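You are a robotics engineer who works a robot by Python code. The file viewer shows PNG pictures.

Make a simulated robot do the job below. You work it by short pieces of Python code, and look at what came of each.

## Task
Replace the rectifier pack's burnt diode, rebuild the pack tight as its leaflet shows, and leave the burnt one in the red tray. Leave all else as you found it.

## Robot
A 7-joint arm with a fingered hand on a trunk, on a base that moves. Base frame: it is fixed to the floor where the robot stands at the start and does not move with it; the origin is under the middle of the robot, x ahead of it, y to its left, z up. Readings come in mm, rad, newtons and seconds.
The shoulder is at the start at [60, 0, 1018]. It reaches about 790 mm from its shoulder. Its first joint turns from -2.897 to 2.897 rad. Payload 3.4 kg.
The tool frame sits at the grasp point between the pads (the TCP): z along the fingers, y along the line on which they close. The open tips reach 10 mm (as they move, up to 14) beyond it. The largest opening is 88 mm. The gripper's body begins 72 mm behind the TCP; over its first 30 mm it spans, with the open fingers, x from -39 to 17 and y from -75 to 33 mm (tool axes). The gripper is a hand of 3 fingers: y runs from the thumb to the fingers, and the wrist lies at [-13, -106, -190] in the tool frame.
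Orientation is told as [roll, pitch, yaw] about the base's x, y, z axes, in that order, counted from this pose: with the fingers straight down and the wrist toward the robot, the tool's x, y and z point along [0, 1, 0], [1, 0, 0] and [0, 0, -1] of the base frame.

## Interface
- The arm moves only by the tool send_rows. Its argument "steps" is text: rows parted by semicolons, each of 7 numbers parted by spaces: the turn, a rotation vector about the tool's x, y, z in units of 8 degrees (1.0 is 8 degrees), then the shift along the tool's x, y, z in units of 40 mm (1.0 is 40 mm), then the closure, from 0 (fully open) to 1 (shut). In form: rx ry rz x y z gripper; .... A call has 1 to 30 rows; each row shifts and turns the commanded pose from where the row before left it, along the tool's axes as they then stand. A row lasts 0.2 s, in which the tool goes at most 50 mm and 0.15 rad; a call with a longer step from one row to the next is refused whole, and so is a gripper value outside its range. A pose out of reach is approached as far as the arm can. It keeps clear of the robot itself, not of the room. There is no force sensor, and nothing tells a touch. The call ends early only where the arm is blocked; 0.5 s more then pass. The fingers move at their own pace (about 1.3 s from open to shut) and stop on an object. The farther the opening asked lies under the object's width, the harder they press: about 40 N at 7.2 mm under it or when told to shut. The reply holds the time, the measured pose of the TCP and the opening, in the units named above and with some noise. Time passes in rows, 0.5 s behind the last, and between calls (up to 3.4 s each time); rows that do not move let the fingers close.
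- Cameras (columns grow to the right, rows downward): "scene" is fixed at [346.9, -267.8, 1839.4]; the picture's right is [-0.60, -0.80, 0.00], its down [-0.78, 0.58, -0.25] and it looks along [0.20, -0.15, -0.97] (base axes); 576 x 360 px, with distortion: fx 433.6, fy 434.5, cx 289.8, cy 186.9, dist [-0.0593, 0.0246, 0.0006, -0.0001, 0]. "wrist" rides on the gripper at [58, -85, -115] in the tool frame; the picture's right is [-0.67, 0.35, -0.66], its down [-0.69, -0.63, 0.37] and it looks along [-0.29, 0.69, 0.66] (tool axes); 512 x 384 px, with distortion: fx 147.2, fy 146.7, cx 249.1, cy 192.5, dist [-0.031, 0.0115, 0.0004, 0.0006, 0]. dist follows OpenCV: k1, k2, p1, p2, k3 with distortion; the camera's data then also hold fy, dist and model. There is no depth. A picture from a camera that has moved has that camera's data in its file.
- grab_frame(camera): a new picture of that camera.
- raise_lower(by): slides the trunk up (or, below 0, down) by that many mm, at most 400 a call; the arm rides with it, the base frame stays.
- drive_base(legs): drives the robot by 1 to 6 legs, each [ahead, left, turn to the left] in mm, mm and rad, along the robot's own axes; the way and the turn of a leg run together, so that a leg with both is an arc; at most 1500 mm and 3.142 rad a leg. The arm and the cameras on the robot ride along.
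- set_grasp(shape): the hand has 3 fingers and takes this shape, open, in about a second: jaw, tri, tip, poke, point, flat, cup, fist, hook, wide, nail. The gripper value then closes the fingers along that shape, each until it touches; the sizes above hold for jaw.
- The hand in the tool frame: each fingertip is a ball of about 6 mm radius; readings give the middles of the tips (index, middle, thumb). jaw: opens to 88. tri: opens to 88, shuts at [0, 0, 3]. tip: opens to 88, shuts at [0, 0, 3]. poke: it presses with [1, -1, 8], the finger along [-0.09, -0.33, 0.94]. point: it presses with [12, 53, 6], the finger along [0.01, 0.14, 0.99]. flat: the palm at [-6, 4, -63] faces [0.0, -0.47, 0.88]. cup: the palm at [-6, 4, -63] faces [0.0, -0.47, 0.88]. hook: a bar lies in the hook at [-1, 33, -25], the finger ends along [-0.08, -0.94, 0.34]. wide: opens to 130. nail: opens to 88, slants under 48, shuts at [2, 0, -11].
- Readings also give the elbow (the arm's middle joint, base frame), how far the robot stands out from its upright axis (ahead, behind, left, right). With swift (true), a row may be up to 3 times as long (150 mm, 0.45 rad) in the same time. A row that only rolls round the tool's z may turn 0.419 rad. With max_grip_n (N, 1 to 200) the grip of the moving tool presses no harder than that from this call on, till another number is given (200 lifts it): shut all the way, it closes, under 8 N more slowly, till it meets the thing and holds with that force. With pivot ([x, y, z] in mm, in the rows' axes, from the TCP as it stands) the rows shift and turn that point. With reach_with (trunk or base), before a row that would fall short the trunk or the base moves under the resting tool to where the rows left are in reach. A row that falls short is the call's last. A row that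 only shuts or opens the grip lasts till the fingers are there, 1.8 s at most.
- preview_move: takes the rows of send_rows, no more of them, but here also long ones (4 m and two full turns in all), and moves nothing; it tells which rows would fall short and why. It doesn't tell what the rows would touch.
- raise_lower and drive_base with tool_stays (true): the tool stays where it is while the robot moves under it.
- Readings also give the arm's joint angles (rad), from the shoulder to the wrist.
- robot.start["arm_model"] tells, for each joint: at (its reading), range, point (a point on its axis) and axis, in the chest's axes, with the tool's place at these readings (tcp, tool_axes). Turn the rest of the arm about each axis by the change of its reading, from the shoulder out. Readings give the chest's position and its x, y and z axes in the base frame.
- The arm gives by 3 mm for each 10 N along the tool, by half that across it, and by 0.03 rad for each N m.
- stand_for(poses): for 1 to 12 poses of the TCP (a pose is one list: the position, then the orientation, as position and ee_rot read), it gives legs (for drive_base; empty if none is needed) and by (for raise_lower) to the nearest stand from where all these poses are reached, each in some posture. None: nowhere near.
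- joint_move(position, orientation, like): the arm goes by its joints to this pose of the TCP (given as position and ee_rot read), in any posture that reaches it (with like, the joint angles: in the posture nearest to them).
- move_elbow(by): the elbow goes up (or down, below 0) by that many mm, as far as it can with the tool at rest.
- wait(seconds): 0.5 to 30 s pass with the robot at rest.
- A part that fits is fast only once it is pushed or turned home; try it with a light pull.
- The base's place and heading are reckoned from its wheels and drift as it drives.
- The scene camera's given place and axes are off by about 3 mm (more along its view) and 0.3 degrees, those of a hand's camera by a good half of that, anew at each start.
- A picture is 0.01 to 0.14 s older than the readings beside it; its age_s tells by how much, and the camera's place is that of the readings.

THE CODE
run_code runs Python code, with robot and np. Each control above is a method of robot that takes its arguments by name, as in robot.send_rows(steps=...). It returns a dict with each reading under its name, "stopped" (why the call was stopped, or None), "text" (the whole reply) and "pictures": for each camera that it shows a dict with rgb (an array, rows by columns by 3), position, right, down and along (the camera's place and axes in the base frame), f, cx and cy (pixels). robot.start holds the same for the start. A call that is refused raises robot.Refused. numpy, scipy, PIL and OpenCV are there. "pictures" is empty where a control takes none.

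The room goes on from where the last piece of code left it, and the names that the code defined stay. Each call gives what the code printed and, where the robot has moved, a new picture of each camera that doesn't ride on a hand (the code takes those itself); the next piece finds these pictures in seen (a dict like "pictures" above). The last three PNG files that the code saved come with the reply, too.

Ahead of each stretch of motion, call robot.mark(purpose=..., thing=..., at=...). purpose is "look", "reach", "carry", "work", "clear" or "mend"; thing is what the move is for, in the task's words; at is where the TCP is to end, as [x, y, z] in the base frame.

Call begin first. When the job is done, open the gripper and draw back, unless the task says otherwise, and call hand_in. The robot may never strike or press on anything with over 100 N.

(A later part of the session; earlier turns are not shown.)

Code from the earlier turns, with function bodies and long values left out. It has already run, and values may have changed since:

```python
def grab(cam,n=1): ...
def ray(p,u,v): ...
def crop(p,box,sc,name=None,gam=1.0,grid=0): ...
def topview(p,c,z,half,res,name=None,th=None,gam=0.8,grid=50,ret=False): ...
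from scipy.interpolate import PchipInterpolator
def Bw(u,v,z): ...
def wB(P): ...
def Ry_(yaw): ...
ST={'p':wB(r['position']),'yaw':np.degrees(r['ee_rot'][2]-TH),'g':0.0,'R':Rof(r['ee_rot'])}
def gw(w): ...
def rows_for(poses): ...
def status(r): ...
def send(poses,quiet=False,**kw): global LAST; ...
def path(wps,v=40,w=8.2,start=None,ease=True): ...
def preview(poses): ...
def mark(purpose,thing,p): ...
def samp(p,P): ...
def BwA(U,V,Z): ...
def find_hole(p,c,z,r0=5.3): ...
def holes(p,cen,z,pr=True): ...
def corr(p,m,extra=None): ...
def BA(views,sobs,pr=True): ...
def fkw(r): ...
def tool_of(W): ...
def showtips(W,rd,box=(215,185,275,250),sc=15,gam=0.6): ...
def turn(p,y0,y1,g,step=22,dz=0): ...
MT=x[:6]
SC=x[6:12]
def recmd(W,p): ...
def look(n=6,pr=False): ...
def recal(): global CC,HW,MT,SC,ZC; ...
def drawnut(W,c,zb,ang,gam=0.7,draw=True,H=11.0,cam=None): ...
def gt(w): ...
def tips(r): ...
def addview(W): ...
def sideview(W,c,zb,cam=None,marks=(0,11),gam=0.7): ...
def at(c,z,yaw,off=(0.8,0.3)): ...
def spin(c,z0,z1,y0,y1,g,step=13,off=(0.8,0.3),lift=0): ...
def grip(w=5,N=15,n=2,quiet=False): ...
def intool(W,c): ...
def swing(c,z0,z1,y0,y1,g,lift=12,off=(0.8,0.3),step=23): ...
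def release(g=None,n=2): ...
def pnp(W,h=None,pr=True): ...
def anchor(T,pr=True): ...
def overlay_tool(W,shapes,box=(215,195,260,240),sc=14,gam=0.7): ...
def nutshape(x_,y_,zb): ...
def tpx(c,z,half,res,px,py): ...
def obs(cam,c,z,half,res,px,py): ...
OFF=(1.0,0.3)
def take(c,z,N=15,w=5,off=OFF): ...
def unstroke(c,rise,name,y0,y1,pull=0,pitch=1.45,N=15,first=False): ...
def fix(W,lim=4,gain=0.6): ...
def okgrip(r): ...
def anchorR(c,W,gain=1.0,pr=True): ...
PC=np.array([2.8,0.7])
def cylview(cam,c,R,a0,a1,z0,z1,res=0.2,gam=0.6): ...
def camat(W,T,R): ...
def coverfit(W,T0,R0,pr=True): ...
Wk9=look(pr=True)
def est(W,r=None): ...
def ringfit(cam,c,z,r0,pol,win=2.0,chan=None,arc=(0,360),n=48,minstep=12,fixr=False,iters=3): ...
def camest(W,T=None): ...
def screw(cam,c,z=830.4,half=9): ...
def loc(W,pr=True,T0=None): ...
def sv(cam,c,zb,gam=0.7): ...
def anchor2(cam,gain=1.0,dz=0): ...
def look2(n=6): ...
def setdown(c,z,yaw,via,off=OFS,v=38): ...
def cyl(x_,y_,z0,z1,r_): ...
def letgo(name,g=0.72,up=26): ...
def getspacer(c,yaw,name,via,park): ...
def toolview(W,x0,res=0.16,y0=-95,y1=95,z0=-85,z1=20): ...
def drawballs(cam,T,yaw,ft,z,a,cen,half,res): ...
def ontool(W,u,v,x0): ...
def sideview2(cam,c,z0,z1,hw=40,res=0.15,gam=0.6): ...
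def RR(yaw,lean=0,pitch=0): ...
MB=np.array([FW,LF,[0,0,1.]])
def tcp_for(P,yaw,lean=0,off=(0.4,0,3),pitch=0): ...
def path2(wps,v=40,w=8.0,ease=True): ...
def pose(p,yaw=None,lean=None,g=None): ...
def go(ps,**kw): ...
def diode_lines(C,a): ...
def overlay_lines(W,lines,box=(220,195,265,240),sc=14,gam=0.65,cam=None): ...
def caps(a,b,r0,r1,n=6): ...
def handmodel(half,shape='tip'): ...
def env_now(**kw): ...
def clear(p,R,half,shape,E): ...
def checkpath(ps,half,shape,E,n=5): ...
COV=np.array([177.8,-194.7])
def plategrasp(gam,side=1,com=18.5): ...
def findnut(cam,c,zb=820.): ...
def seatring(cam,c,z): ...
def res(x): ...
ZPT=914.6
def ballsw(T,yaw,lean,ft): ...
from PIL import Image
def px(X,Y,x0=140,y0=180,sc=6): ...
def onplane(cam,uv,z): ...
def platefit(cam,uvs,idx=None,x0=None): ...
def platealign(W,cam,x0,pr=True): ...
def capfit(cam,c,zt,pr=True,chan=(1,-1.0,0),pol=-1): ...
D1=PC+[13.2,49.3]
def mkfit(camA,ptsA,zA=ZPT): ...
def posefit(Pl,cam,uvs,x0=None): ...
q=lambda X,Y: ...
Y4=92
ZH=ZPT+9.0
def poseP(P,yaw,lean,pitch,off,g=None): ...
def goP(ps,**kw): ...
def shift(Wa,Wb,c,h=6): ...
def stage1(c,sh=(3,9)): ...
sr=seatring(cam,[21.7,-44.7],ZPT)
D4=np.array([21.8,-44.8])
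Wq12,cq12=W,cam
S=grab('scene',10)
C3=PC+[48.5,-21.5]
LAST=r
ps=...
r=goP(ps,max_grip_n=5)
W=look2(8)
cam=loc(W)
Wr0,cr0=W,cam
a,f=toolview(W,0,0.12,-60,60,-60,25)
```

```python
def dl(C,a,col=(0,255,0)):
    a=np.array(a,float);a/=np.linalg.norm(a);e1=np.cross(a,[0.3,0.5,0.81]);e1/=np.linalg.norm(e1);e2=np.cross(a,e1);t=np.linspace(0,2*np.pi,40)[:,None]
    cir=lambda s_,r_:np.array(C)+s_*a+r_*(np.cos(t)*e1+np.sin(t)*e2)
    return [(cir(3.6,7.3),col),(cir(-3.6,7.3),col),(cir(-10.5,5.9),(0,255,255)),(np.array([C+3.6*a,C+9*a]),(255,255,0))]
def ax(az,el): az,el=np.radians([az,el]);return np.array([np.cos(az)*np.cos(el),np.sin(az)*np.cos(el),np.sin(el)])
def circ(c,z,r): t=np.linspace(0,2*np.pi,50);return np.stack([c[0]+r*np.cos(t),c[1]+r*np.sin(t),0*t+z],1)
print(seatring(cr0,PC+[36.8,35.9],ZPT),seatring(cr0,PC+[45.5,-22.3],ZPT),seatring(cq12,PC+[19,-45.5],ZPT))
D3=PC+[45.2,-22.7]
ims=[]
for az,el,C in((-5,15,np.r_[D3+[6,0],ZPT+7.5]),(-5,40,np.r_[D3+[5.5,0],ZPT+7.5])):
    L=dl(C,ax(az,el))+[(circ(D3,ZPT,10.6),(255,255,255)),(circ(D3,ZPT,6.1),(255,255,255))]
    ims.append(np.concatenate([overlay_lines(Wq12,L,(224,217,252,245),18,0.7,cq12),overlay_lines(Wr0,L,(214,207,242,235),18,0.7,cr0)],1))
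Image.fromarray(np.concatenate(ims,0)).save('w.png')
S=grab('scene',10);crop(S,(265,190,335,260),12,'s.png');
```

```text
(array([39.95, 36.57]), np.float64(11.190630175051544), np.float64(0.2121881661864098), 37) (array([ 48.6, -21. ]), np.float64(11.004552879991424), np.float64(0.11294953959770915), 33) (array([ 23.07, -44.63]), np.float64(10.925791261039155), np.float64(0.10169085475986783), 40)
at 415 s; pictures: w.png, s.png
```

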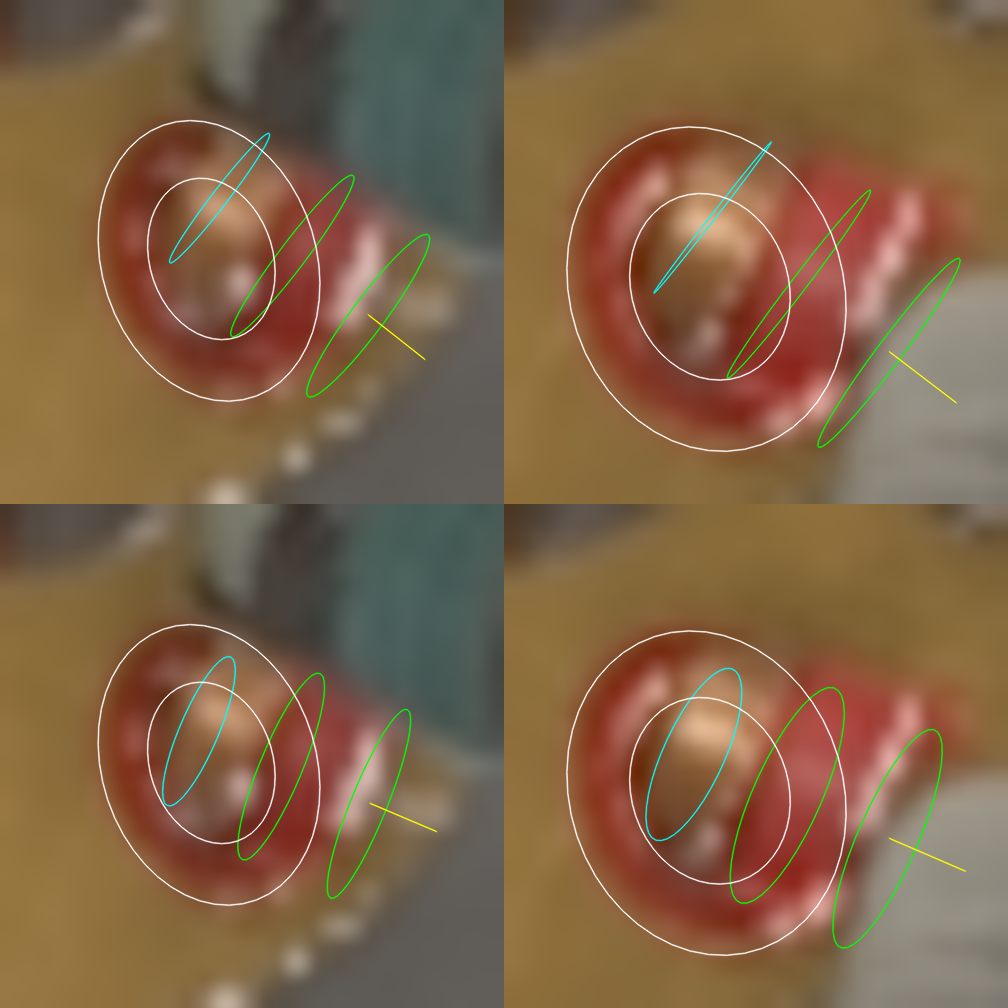

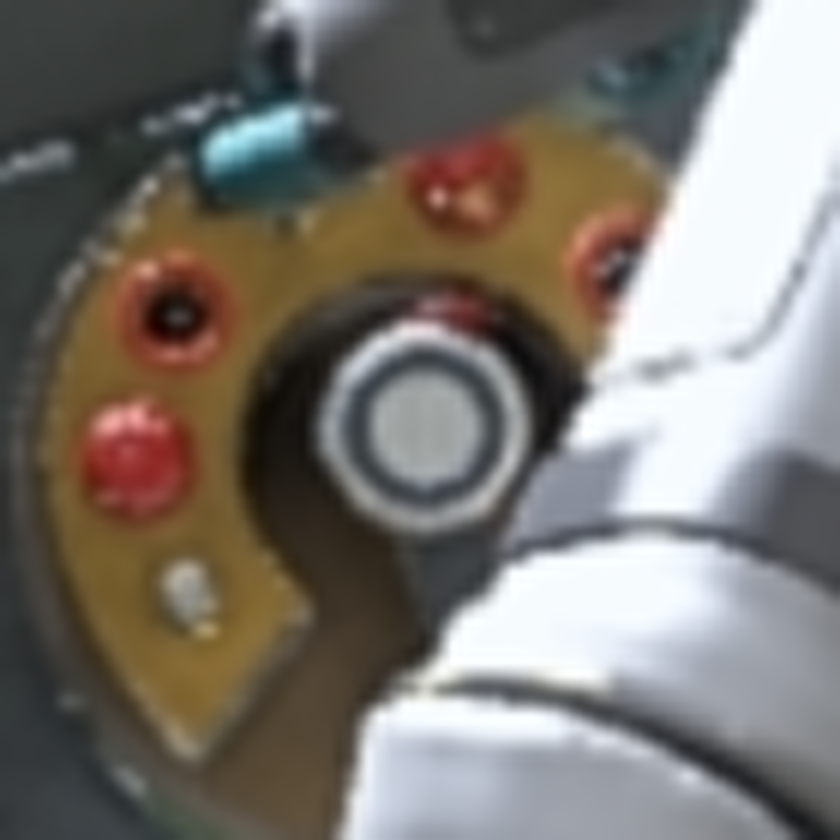

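```python
D3=PC+[45.5,-22.2]
ims=[]
for az,el,C in((10,15,np.r_[D3+[3.6,1],ZPT+6.6]),(15,28,np.r_[D3+[3.6,1],ZPT+6.6])):
    L=dl(C,ax(az,el))+[(circ(D3,ZPT,10.6),(255,255,255))]
    ims.append(np.concatenate([overlay_lines(Wq12,L,(224,217,252,245),18,0.7,cq12),overlay_lines(Wr0,L,(214,207,242,235),18,0.7,cr0)],1))
Image.fromarray(np.concatenate(ims,0)).save('w.png')
topview(corr(S,SC),Bw(*PC,0),ZPT+5,70,0.14,'t.png',grid=20);
```

```text
at 415 s; pictures: w.png, t.png
```

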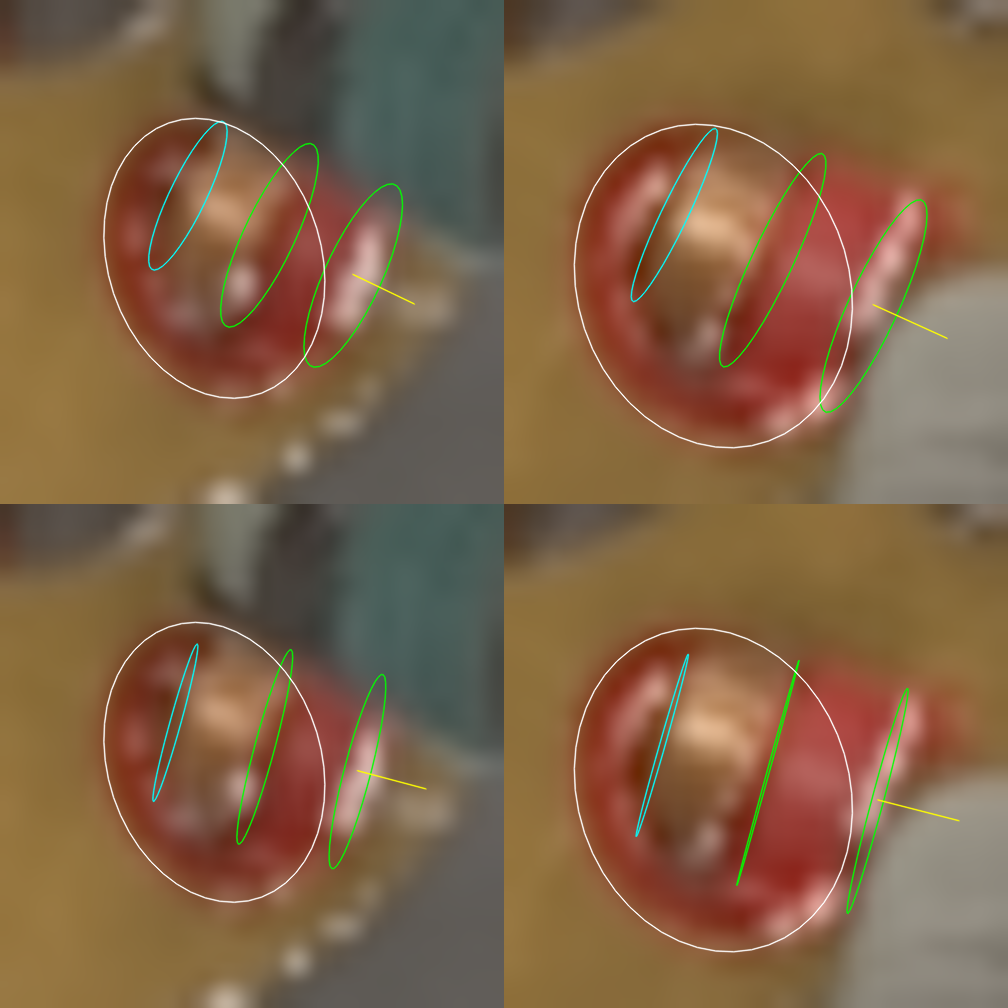

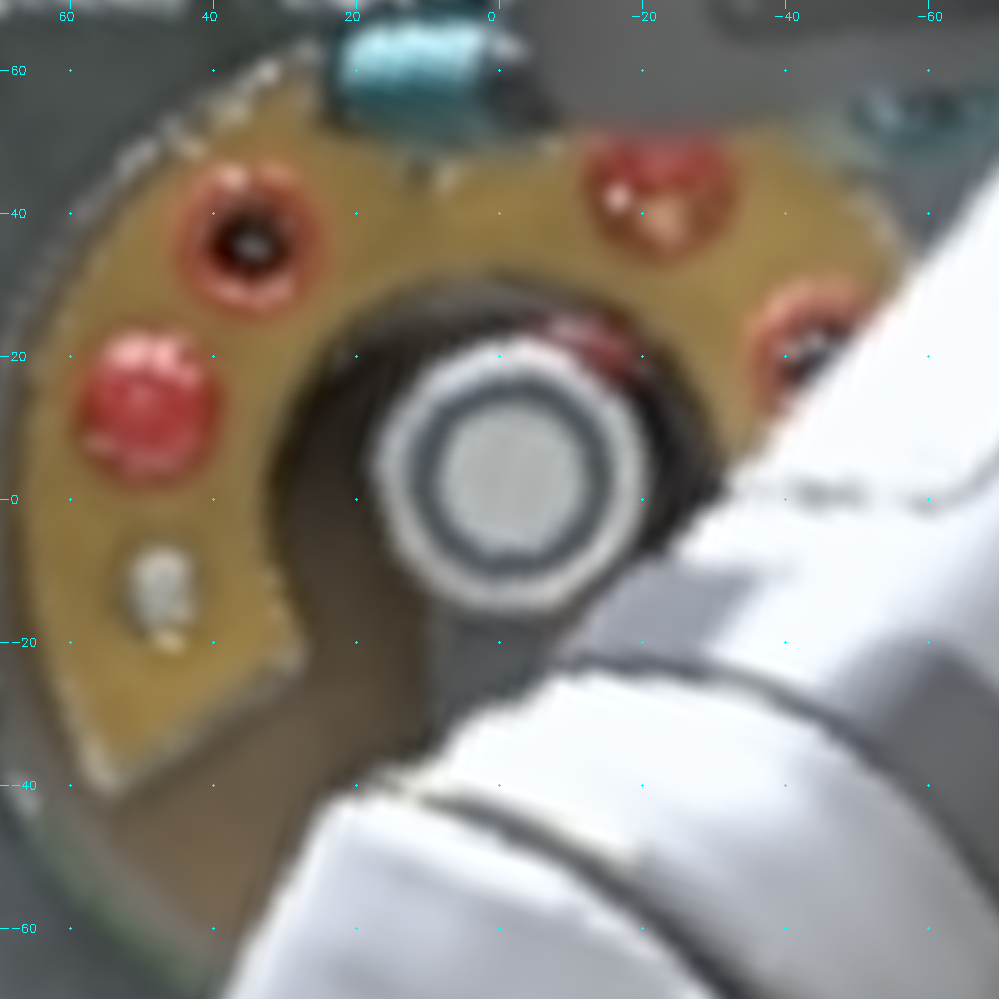

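```python
C3=np.r_[D3+[4,0.3],ZPT+6.4]
OT=(0.4,0,3.5)
E=env_now(plate=(PC,66,908,914.6),D1=(D1,7.5,914,927),nR=None,sR=((11,-150.5),8,820,839),dk=(COV,8,889,909))
def pv(ps):
    rows,_=rows_for(ps);return robot.preview_move(steps='; '.join(rows[:30]))['text'].split('\n')[0]
for ln in(-35,-45,-55):
    ps=[poseP(C3+[0,0,45],98,ln*0.6,0,OT,0.8),poseP(C3+[10,0,20],102,ln,0,OT,0.8),poseP(C3,102,ln,0,OT,0.8)]
    print(ln,pv(ps));checkpath(ps[1:],14,'tip',E)
def elb():
    return wB(LAST['elbow'])
print(elb())
```

```text
-35 would fall short: row 1, 2, 3 (row 1: joint 1, 6 at its end (1 is at the shoulder); short by 11.0 mm and 0.157 rad; no clear posture reaches the last pose from here; it does with the base 100.0 mm ahead and 0.0 to the left; it does with the tool turned by [-0.07, -0.524, 0.0] rad about the base axes; with reach_with the robot looks for a place from which the rows are in reach)
  clearance [(('index', 'studB'), -1.3, 1), (('index', 'plate'), 1.0, 1), (('thumb', 'plate'), 1.1, 1), (('middle', 'studB'), 13.9, 1), (('index', 'bearing'), 24.0, 1)]
-45 would fall short: row 1, 2, 3 (row 1: joint 1, 6 at its end (1 is at the shoulder); short by 14.0 mm and 0.244 rad; no clear posture reaches the last pose from here; it does with the base 100.0 mm ahead and 0.0 to the left; with reach_with the robot looks for a place from which the rows are in reach)
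  clearance [(('index', 'studB'), 0.8, 1), (('index', 'plate'), 0.9, 1), (('thumb', 'plate'), 1.0, 1), (('middle', 'studB'), 17.4, 1), (('middle', 'plate'), 20.4, 1)]
-55 would fall short: row 1, 2, 3 (row 1: joint 1, 6 at its end (1 is at the shoulder); short by 16.0 mm and 0.349 rad; no clear posture reaches the last pose from here; it does with the base 200.0 mm ahead and 0.0 to the left; with reach_with the robot looks for a place from which the rows are in reach)
  clearance [(('index', 'plate'), 0.8, 1), (('thumb', 'plate'), 0.9, 1), (('index', 'studB'), 2.0, 1), (('middle', 'plate'), 16.6, 1), (('middle', 'studB'), 19.9, 1)]
[-183.18   54.26 1179.3 ]
at 415 s; pictures: scene
```

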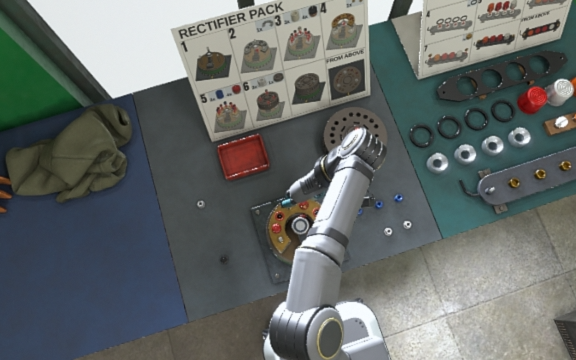

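```python
for yw,ln in((102,-5),(102,0),(102,6),(106,0)):
    ps=[poseP(C3+[0,0,35],yw,ln,0,OT,0.8),poseP(C3+[0,0,18],yw,ln,0,OT,0.8),poseP(C3+[0,0,1.5],yw,ln,0,OT,0.8)]
    print(yw,ln,pv(ps));checkpath(ps[1:],14.5,'tip',E,3)
for nm in['W55','W56','W57','W60']: print(nm,globals()[nm]['cmd'],globals()[nm]['yaw'])
topview(corr(seen['scene'],SC),Bw(*COV,0),874.3,90,0.2,'t.png',grid=20)
Image.fromarray(np.concatenate([crop(globals()[nm],(150,110,350,330),2.6,gam=0.7) for nm in['W55','W57']],1)).save('w.png')
topview(camest(Wk9) if 'est' in Wk9 else corr(Wk9,MT),Bw(*COV,0),874.3,90,0.2,'t2.png',grid=20);
```

```text
102 -5 every row is in reach
  clearance [(('index', 'studB'), 0.6, 1), (('index', 'plate'), 2.6, 1), (('thumb', 'plate'), 2.8, 1)]
102 0 every row is in reach
  clearance [(('index', 'studB'), 2.0, 1), (('index', 'plate'), 2.6, 1), (('thumb', 'plate'), 2.8, 1)]
102 6 every row is in reach
  clearance [(('index', 'plate'), 2.6, 1), (('thumb', 'plate'), 2.8, 1), (('index', 'studB'), 4.0, 1)]
106 0 every row is in reach
  clearance [(('index', 'plate'), 2.6, 1), (('thumb', 'plate'), 2.8, 1), (('index', 'studB'), 3.5, 1)]
W55 [ 176.12 -192.64  900.57] 50.0
W56 [ 176.12 -192.64  898.17] 50.0
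W57 [ 176.12 -192.64  924.17] 50.0
W60 [ -59. -150.  856.] 20.0
at 415 s; pictures: scene, t.png, w.png, t2.png
```

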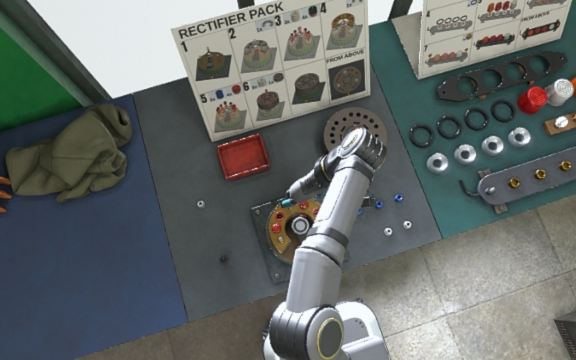

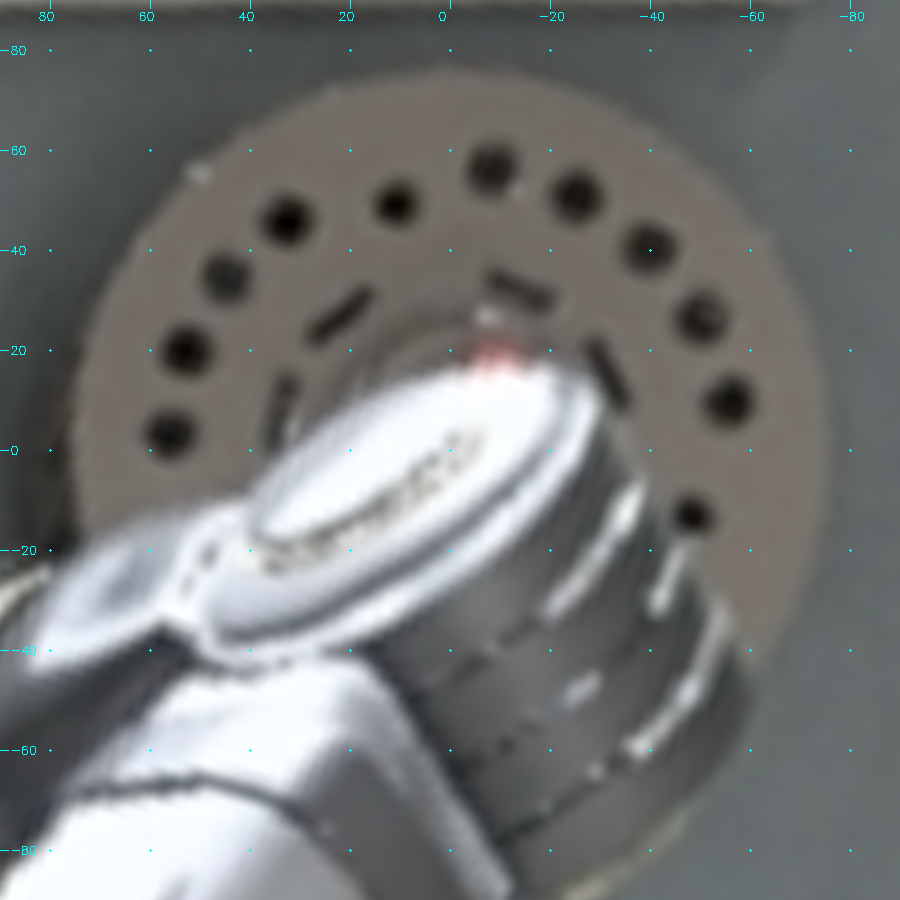

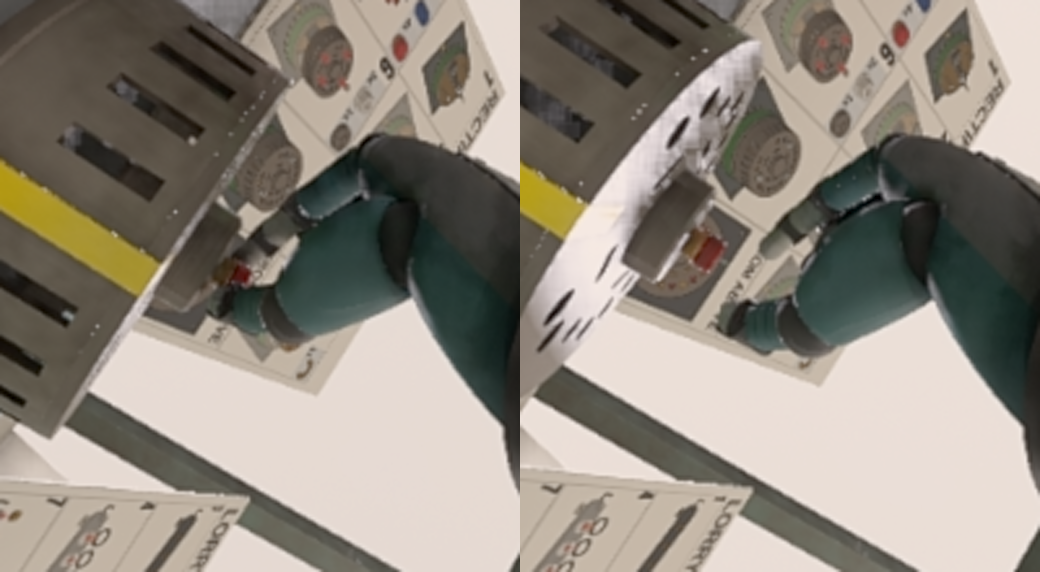

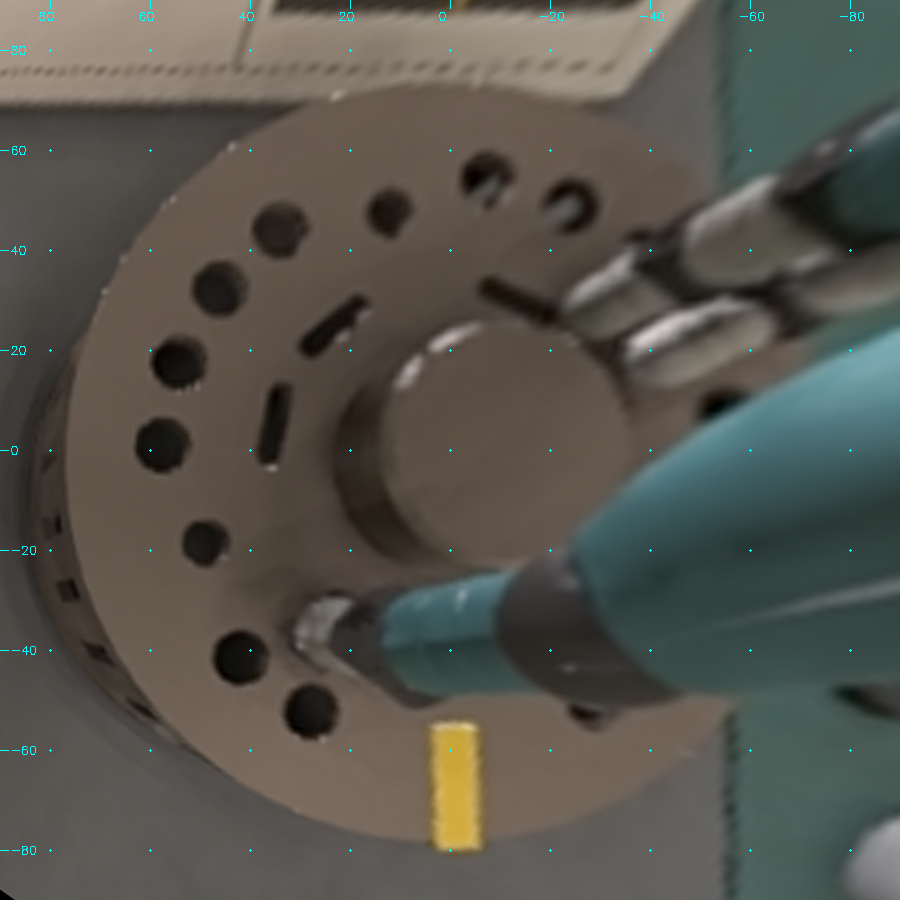

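```python
anchor2(cr0,0.8)
Y3=104
r=goP([poseP(np.r_[C3[:2],z],y,0,0,OT,0.68) for z,y in((947,94),(956,100),(961,104))],quiet=True)
r=robot.set_grasp(shape='tip');LAST=r;ST['g']=0;tips(r);TIPOPEN=r['fingertips'];print(r['width'])
Wo=look2(4)
r=goP([poseP(np.r_[C3[:2],961],Y3,2,0,OT,0.8)]*2,quiet=True);tips(r)
r=goP([poseP(C3+[0,0,dz],Y3,3,0,OT,0.8) for dz in(34,24,17)]);tips(r)
W=look2(8);cam=loc(W);Wr1,cr1=W,cam
L=dl(C3,ax(13,27))+[(circ(D3,ZPT,10.6),(255,255,255))]
Image.fromarray(overlay_lines(W,L,(205,185,275,250),14,0.7,cam)).save('w.png');crop(Wo,(180,160,310,300),7,'o.png',gam=0.7);
```

```text
tips [[0.5, 49.5, 1.5], [-6.6, -3.1, -38.9], [0.5, -49.0, 1.4]] gap 72.2
82.3
  tips [[0.4, 22.1, 4.2], [-6.6, -3.1, -38.9], [0.2, -20.4, 2.2]] gap 29.9
t 419.7 TCP [ 52.32 -23.44 941.6 ] cmd [ 52.51 -21.15 941.52] yaw 104.2 cmd 104.0 tilt [-0.049, -0.006] w 20.6 q [2.772, -0.88, 2.075, 1.321, 1.192, 1.861, -2.485] trunk [-490.0, 100.0] 
  tips [[-0.6, 14.5, 2.7], [-7.4, -2.9, -40.2], [0.5, -14.5, 1.5]] gap 20.3
  loc [ 51.75 -20.91 941.56] vs cmd [-0.76  0.24  0.05] vs est [-0.02  1.92  0.  ] [(np.float64(9.82), 48), (np.float64(14.66), 46)]
at 420 s; pictures: scene, w.png, o.png
```

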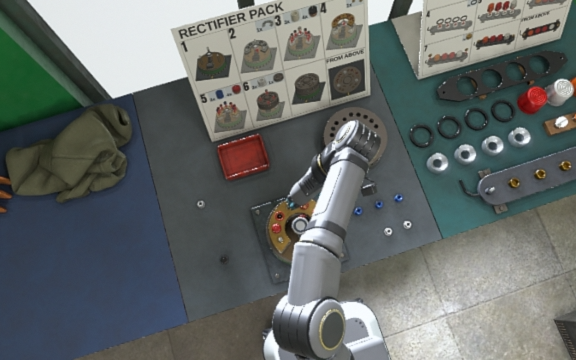

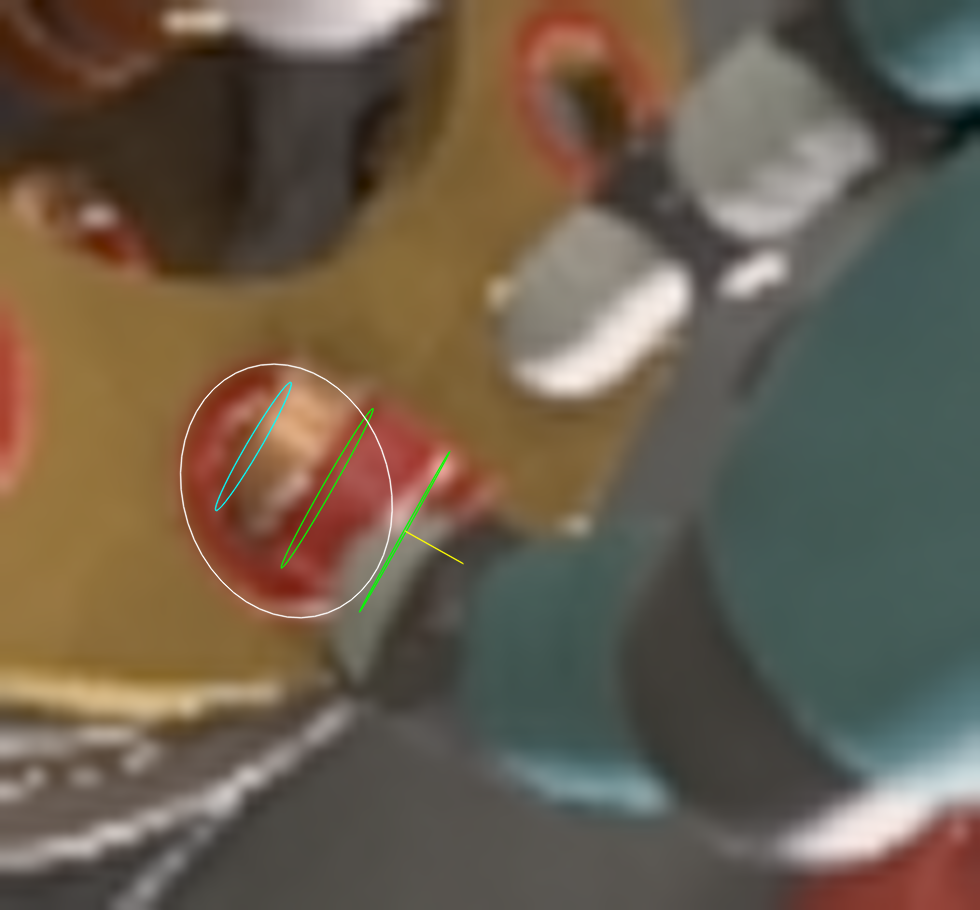

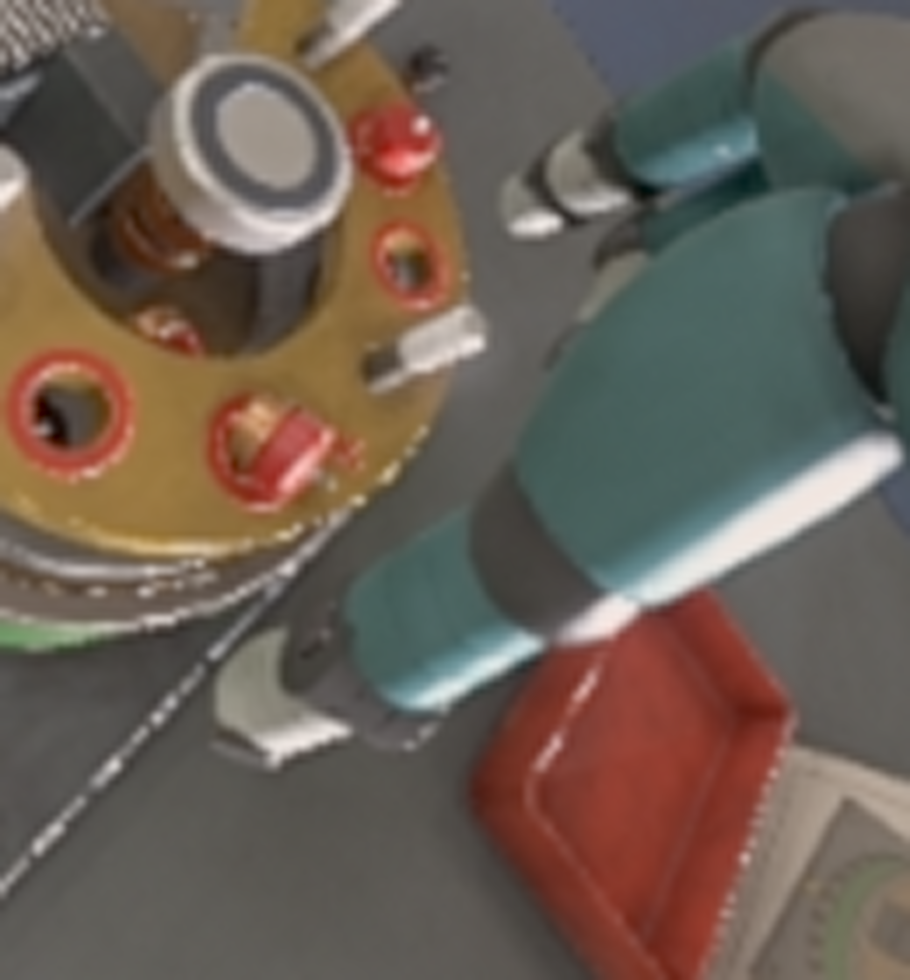

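```python
anchor2(cam,0.9)
C3=C3+[-0.2,0.4,0]
P3=np.r_[C3[:2],ZPT+6.9]
r=goP([poseP(P3+[0,0,dz],Y3,3,0,OT,0.8) for dz in(10,4,0)],quiet=True)
r=goP([poseP(P3,Y3,3,0,OT,gt(7))]*2,max_grip_n=6);tips(r)
W=look2(4);Wr2=W
r=goP([poseP(P3+[-0.1*dz,-0.1*dz,dz],Y3,3,0,OT) for dz in(3,9,15)]);tips(r)
W=look2(8);cam=loc(W);Wr3,cr3=W,cam
Image.fromarray(np.concatenate([crop(w,(218,192,268,242),11,gam=0.7) for w in(Wr2,Wr3)],1)).save('w.png')
```

```text
t 421.8 TCP [ 52.78 -22.01 925.1 ] cmd [ 52.31 -20.75 925.02] yaw 104.1 cmd 104.0 tilt [-0.051, -0.01] w 15.9 q [2.777, -0.904, 2.087, 1.337, 1.204, 1.838, -2.508] trunk [-490.0, 100.0] 
  tips [[1.9, 10.5, 2.9], [-7.4, -2.4, -45.3], [0.2, -11.6, 2.2]] gap 15.6
t 423.1 TCP [ 51.82 -23.82 939.5 ] cmd [ 50.81 -22.25 940.02] yaw 104.2 cmd 104.0 tilt [-0.052, -0.006] w 14.4 q [2.775, -0.883, 2.075, 1.321, 1.194, 1.861, -2.491] trunk [-490.0, 100.0] 
  tips [[-0.2, 11.7, 3.2], [-8.1, -1.9, -46.0], [0.2, -11.6, 2.2]] gap 16.5
  loc [ 51.74 -22.06 939.53] vs cmd [ 0.93  0.19 -0.49] vs est [0.35 1.61 0.  ] [(np.float64(9.75), 48), (np.float64(14.69), 47)]
at 423 s; pictures: scene, w.png
```

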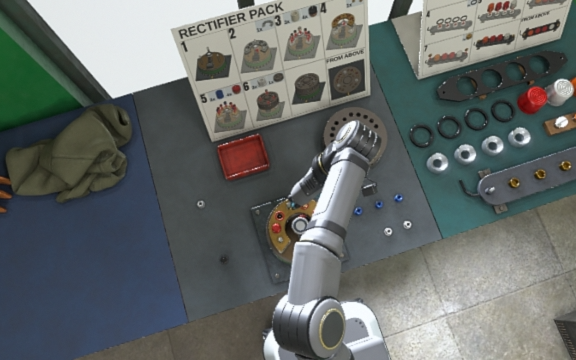

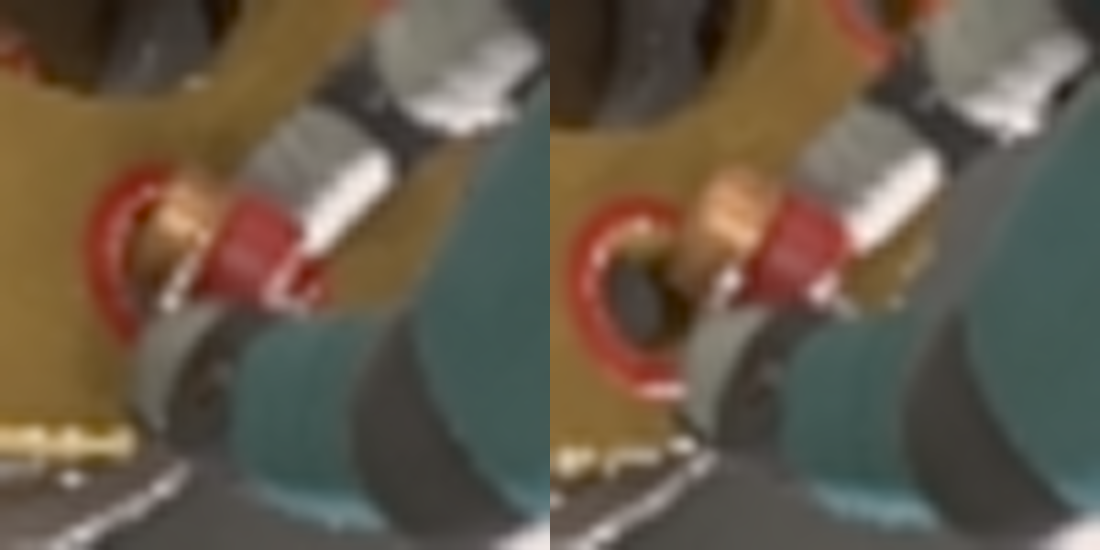

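```python
def tax(el,az=0): el,az=np.radians([el,az]);return np.array([-np.cos(el)*np.cos(az),np.cos(el)*np.sin(az),-np.sin(el)])
ims=[overlay_lines(Wr3,dl(np.array(C),tax(el,az)),(226,200,256,230),12,0.7) for C,el,az in(((1,0,4),20,0),((1,0,4),30,0),((1,0,4),40,0),((1.5,0,3),20,0),((1.5,0,3),30,0),((1.5,0,3),25,8))]
Image.fromarray(np.concatenate([np.concatenate(ims[:3],1),np.concatenate(ims[3:],1)],0)).save('w.png')
SP3=COV+[-52,8];ZCV=874.3
def pathP(wps,off,v=40,w=8.0):
    """wps: (point,yaw,lean,pitch,grip[,speed]) for the tool point off"""
    P0=ST['p']+MB@ST['R']@np.array(off,float)
    X=[np.r_[P0,ST['yaw'],ST['lean'],ST['pitch'],ST['g']]];T=[0];vs=[]
    for wp in wps:
        x=np.r_[wp[0],wp[1],wp[2],wp[3],ST['g'] if wp[4] is None else wp[4]];vv=wp[5] if len(wp)>5 else v;vs.append(vv);d=x-X[-1]
        T.append(T[-1]+max(np.linalg.norm(d[:3])/vv,np.linalg.norm(d[3:6])/w,0.5));X.append(x)
    X=np.array(X);T=np.array(T);f=PchipInterpolator(T,X,axis=0);tt=np.linspace(0,T[-1],2000);D=np.diff(f(tt),axis=0)
    vs=np.array(vs)[np.clip(np.searchsorted(T,tt[1:])-1,0,len(wps)-1)]
    c=np.r_[0,np.cumsum(np.maximum(np.maximum(np.linalg.norm(D[:,:3],axis=1)/vs,np.linalg.norm(D[:,3:6],axis=1)/w),1e-6))];L=c[-1]
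    if L>2: n=int(np.ceil(L+1));inc=np.ones(n);inc[0]=inc[-1]=0.5
    else: n=max(1,int(np.ceil(L-1e-3)));inc=np.ones(n)
    Z=f(np.interp(np.cumsum(inc)/inc.sum()*L,c,tt));Z[-1]=X[-1]
    return [poseP(z[:3],float(z[3]),float(z[4]),float(z[5]),off,float(np.clip(z[6],0,1))) for z in Z]
O3=(1,0,3.5)
ps=pathP([(np.r_[52,-28,962],101,5,0,None),(np.r_[100,-130,955],70,36,0,None),(np.r_[SP3,925],50,62,0,None),(np.r_[SP3,ZCV+10.5+8],50,62,0,None,15)],O3)
print(len(ps),pv(ps));checkpath(ps,11,'tip',E)
```

```text
14 every row is in reach
  clearance [(('index', 'cover'), 12.9, 13), (('thumb', 'cover'), 12.9, 13), (('index', 'studB'), 17.8, 0), (('index', 'knob'), 20.6, 13), (('index', 'bearing'), 29.1, 0)]
at 423 s; pictures: scene, w.png
```

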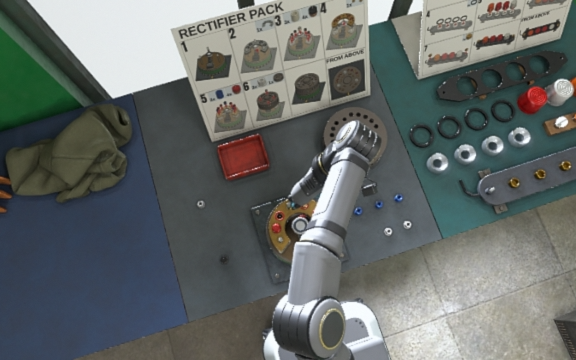

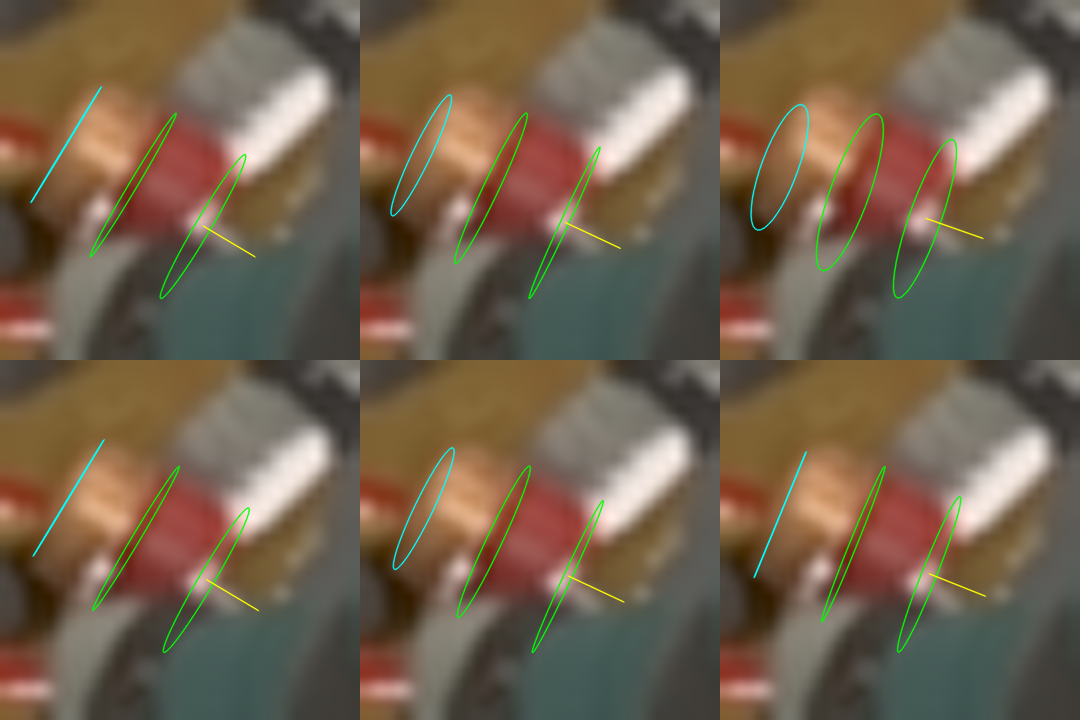

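```python
LN3=66
ps=pathP([(np.r_[52,-28,962],101,5,0,None),(np.r_[100,-130,955],70,38,0,None),(np.r_[SP3,925],50,LN3,0,None),(np.r_[SP3,ZCV+10.5+6],50,LN3,0,None,15)],O3)
mark('carry','red diode',ps[-1][0]);print(pv(ps))
r=goP(ps);tips(r)
W=look2(6);cam=camest(W);Wr4=W;print(W['est']-W['cmd'])
Image.fromarray(sideview2(cam,SP3,865,915,30,0.08)).save('w.png')
```

```text
every row is in reach
t 426.4 TCP [ 124.32 -185.5   892.  ] cmd [ 123.66 -184.91  893.14] yaw 50.1 cmd 50.0 tilt [-1.15, 0.001] w 12.8 q [2.475, -1.449, 1.737, 2.08, 2.817, 1.332, -3.014] trunk [-490.0, 100.0] 
  tips [[1.1, 12.3, 3.5], [-8.6, -3.4, -45.4], [0.2, -11.6, 2.2]] gap 16.1
[ 1.07 -0.49 -0.32]
at 426 s; pictures: scene, w.png
```

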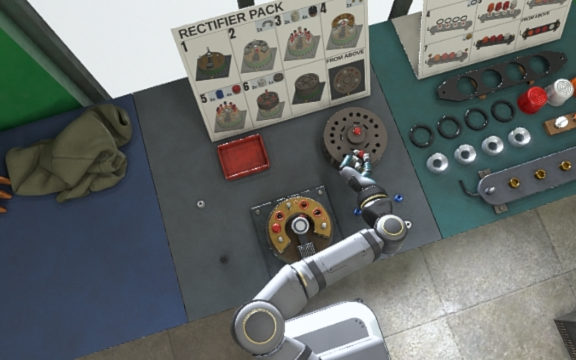

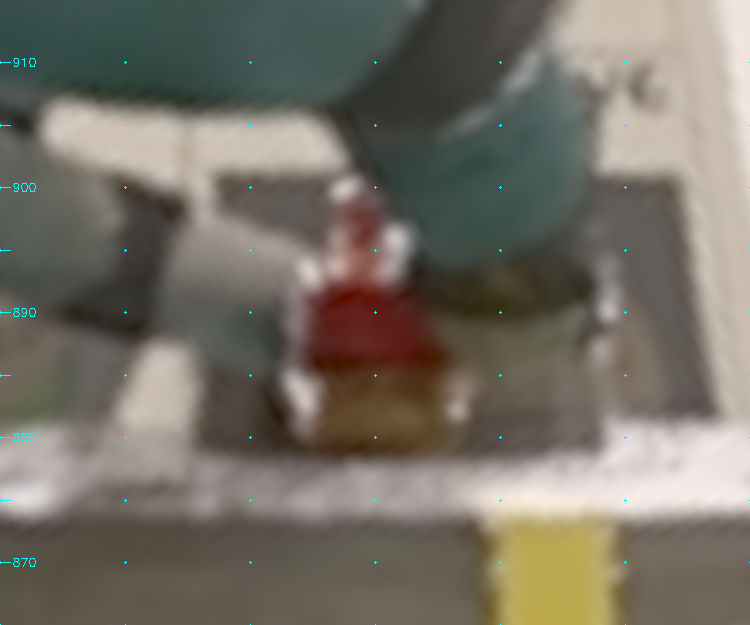

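```python
Pq=np.r_[SP3,ZCV+16.5]
r=goP([poseP(Pq-[0,0,dz],50,LN3,0,O3) for dz in(2.5,4.5,5.5)],quiet=True)
W=look2(4);a=sideview2(camest(W),SP3,865,915,30,0.1)
mark('clear','red diode',Pq+[0,0,30])
r=goP([poseP(Pq-[0,0,5.5],50,LN3,0,O3,0.72)]*2,quiet=True);tips(r)
r=goP([poseP(Pq+[-dz*0.3,dz*0.25,dz],50,LN3-k,0,O3,0.72) for dz,k in((0,0),(12,2),(28,7))]);tips(r)
W=look2(6);cam=camest(W);Wr5=W
Image.fromarray(np.concatenate([a,sideview2(cam,SP3,865,915,30,0.1)],1)).save('w.png')
```

```text
tips [[-0.5, 18.3, 4.1], [-8.3, -3.6, -39.6], [-0.3, -18.3, 2.2]] gap 25.7
t 430.5 TCP [ 116.73 -179.45  919.7 ] cmd [ 115.5  -178.1   921.46] yaw 49.9 cmd 50.0 tilt [-1.029, 0.002] w 22.9 q [2.463, -1.269, 1.667, 2.08, 2.532, 1.304, -2.927] trunk [-490.0, 100.0] 
  tips [[-0.5, 18.3, 4.1], [-8.3, -3.6, -39.6], [-0.3, -18.3, 2.2]] gap 25.7
at 431 s; pictures: scene, w.png
```

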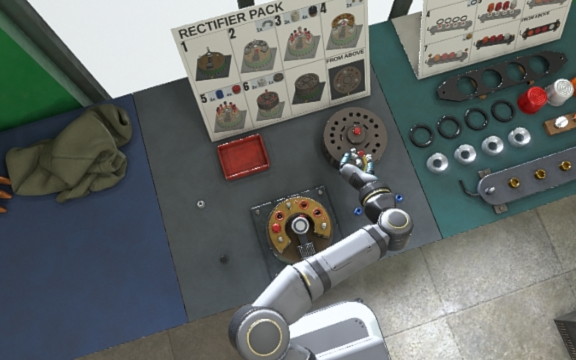

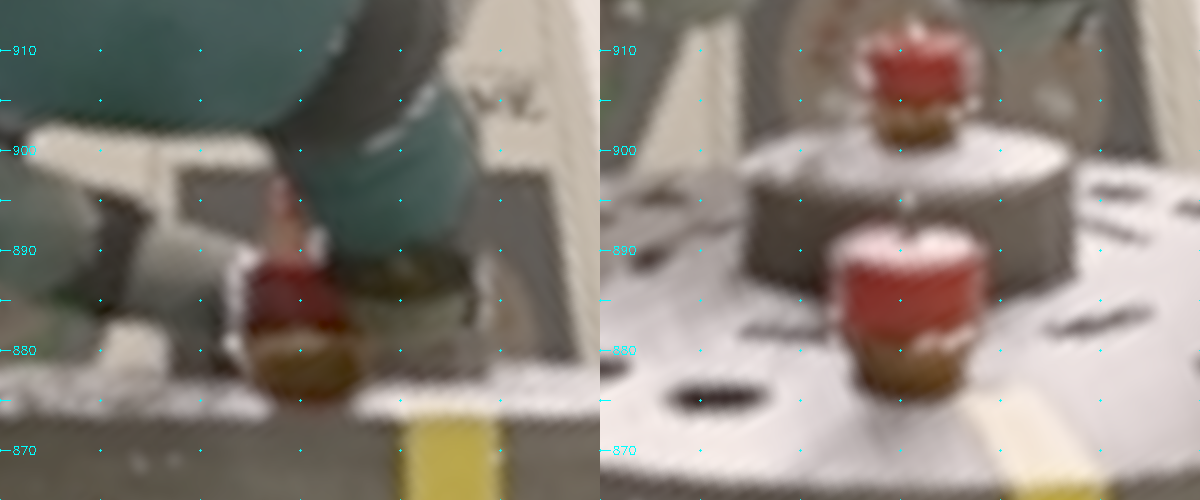

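```python
def toolpt(W,uv,x0):
    Pt,Rt=tool_of(W);c=corr(W,MT);d=Rt.T@ray(c,*uv);o=Rt.T@(np.array(c['position'])-Pt);return o+d*(x0-o[0])/d[0]
crop(Wo,(240,175,300,235),16,'o.png',gam=0.6,grid=5)
L=[]
def ball(c,r=6):
    o=np.array([58,-85,-115.]);d=np.array(c)-o;d/=np.linalg.norm(d);e1=np.cross(d,[0,0,1]);e1/=np.linalg.norm(e1);e2=np.cross(d,e1);t=np.linspace(0,2*np.pi,30)[:,None]
    return np.array(c)+r*(np.cos(t)*e1+np.sin(t)*e2)
L=[(ball(c),(0,255,0)) for c in TIPOPEN]+[(ball([-10,22,-33],7),(255,255,0))]
Image.fromarray(overlay_lines(Wo,L,(200,170,300,280),9,0.6)).save('w.png')
for uv in((267,196),(262,204)): print([toolpt(Wo,uv,x) for x in(-7,-10,-13)])
S=grab('scene',10);crop(S,(325,140,395,210),14,'s.png',gam=0.7);
```

```text
[array([ -7.  ,  30.56, -17.75]), array([-10.  ,  36.16, -13.15]), array([-13.  ,  41.77,  -8.55])]
[array([ -7.  ,  18.84, -14.61]), array([-10.  ,  23.9 ,  -9.86]), array([-13.  ,  28.96,  -5.11])]
at 431 s; pictures: o.png, w.png, s.png
```

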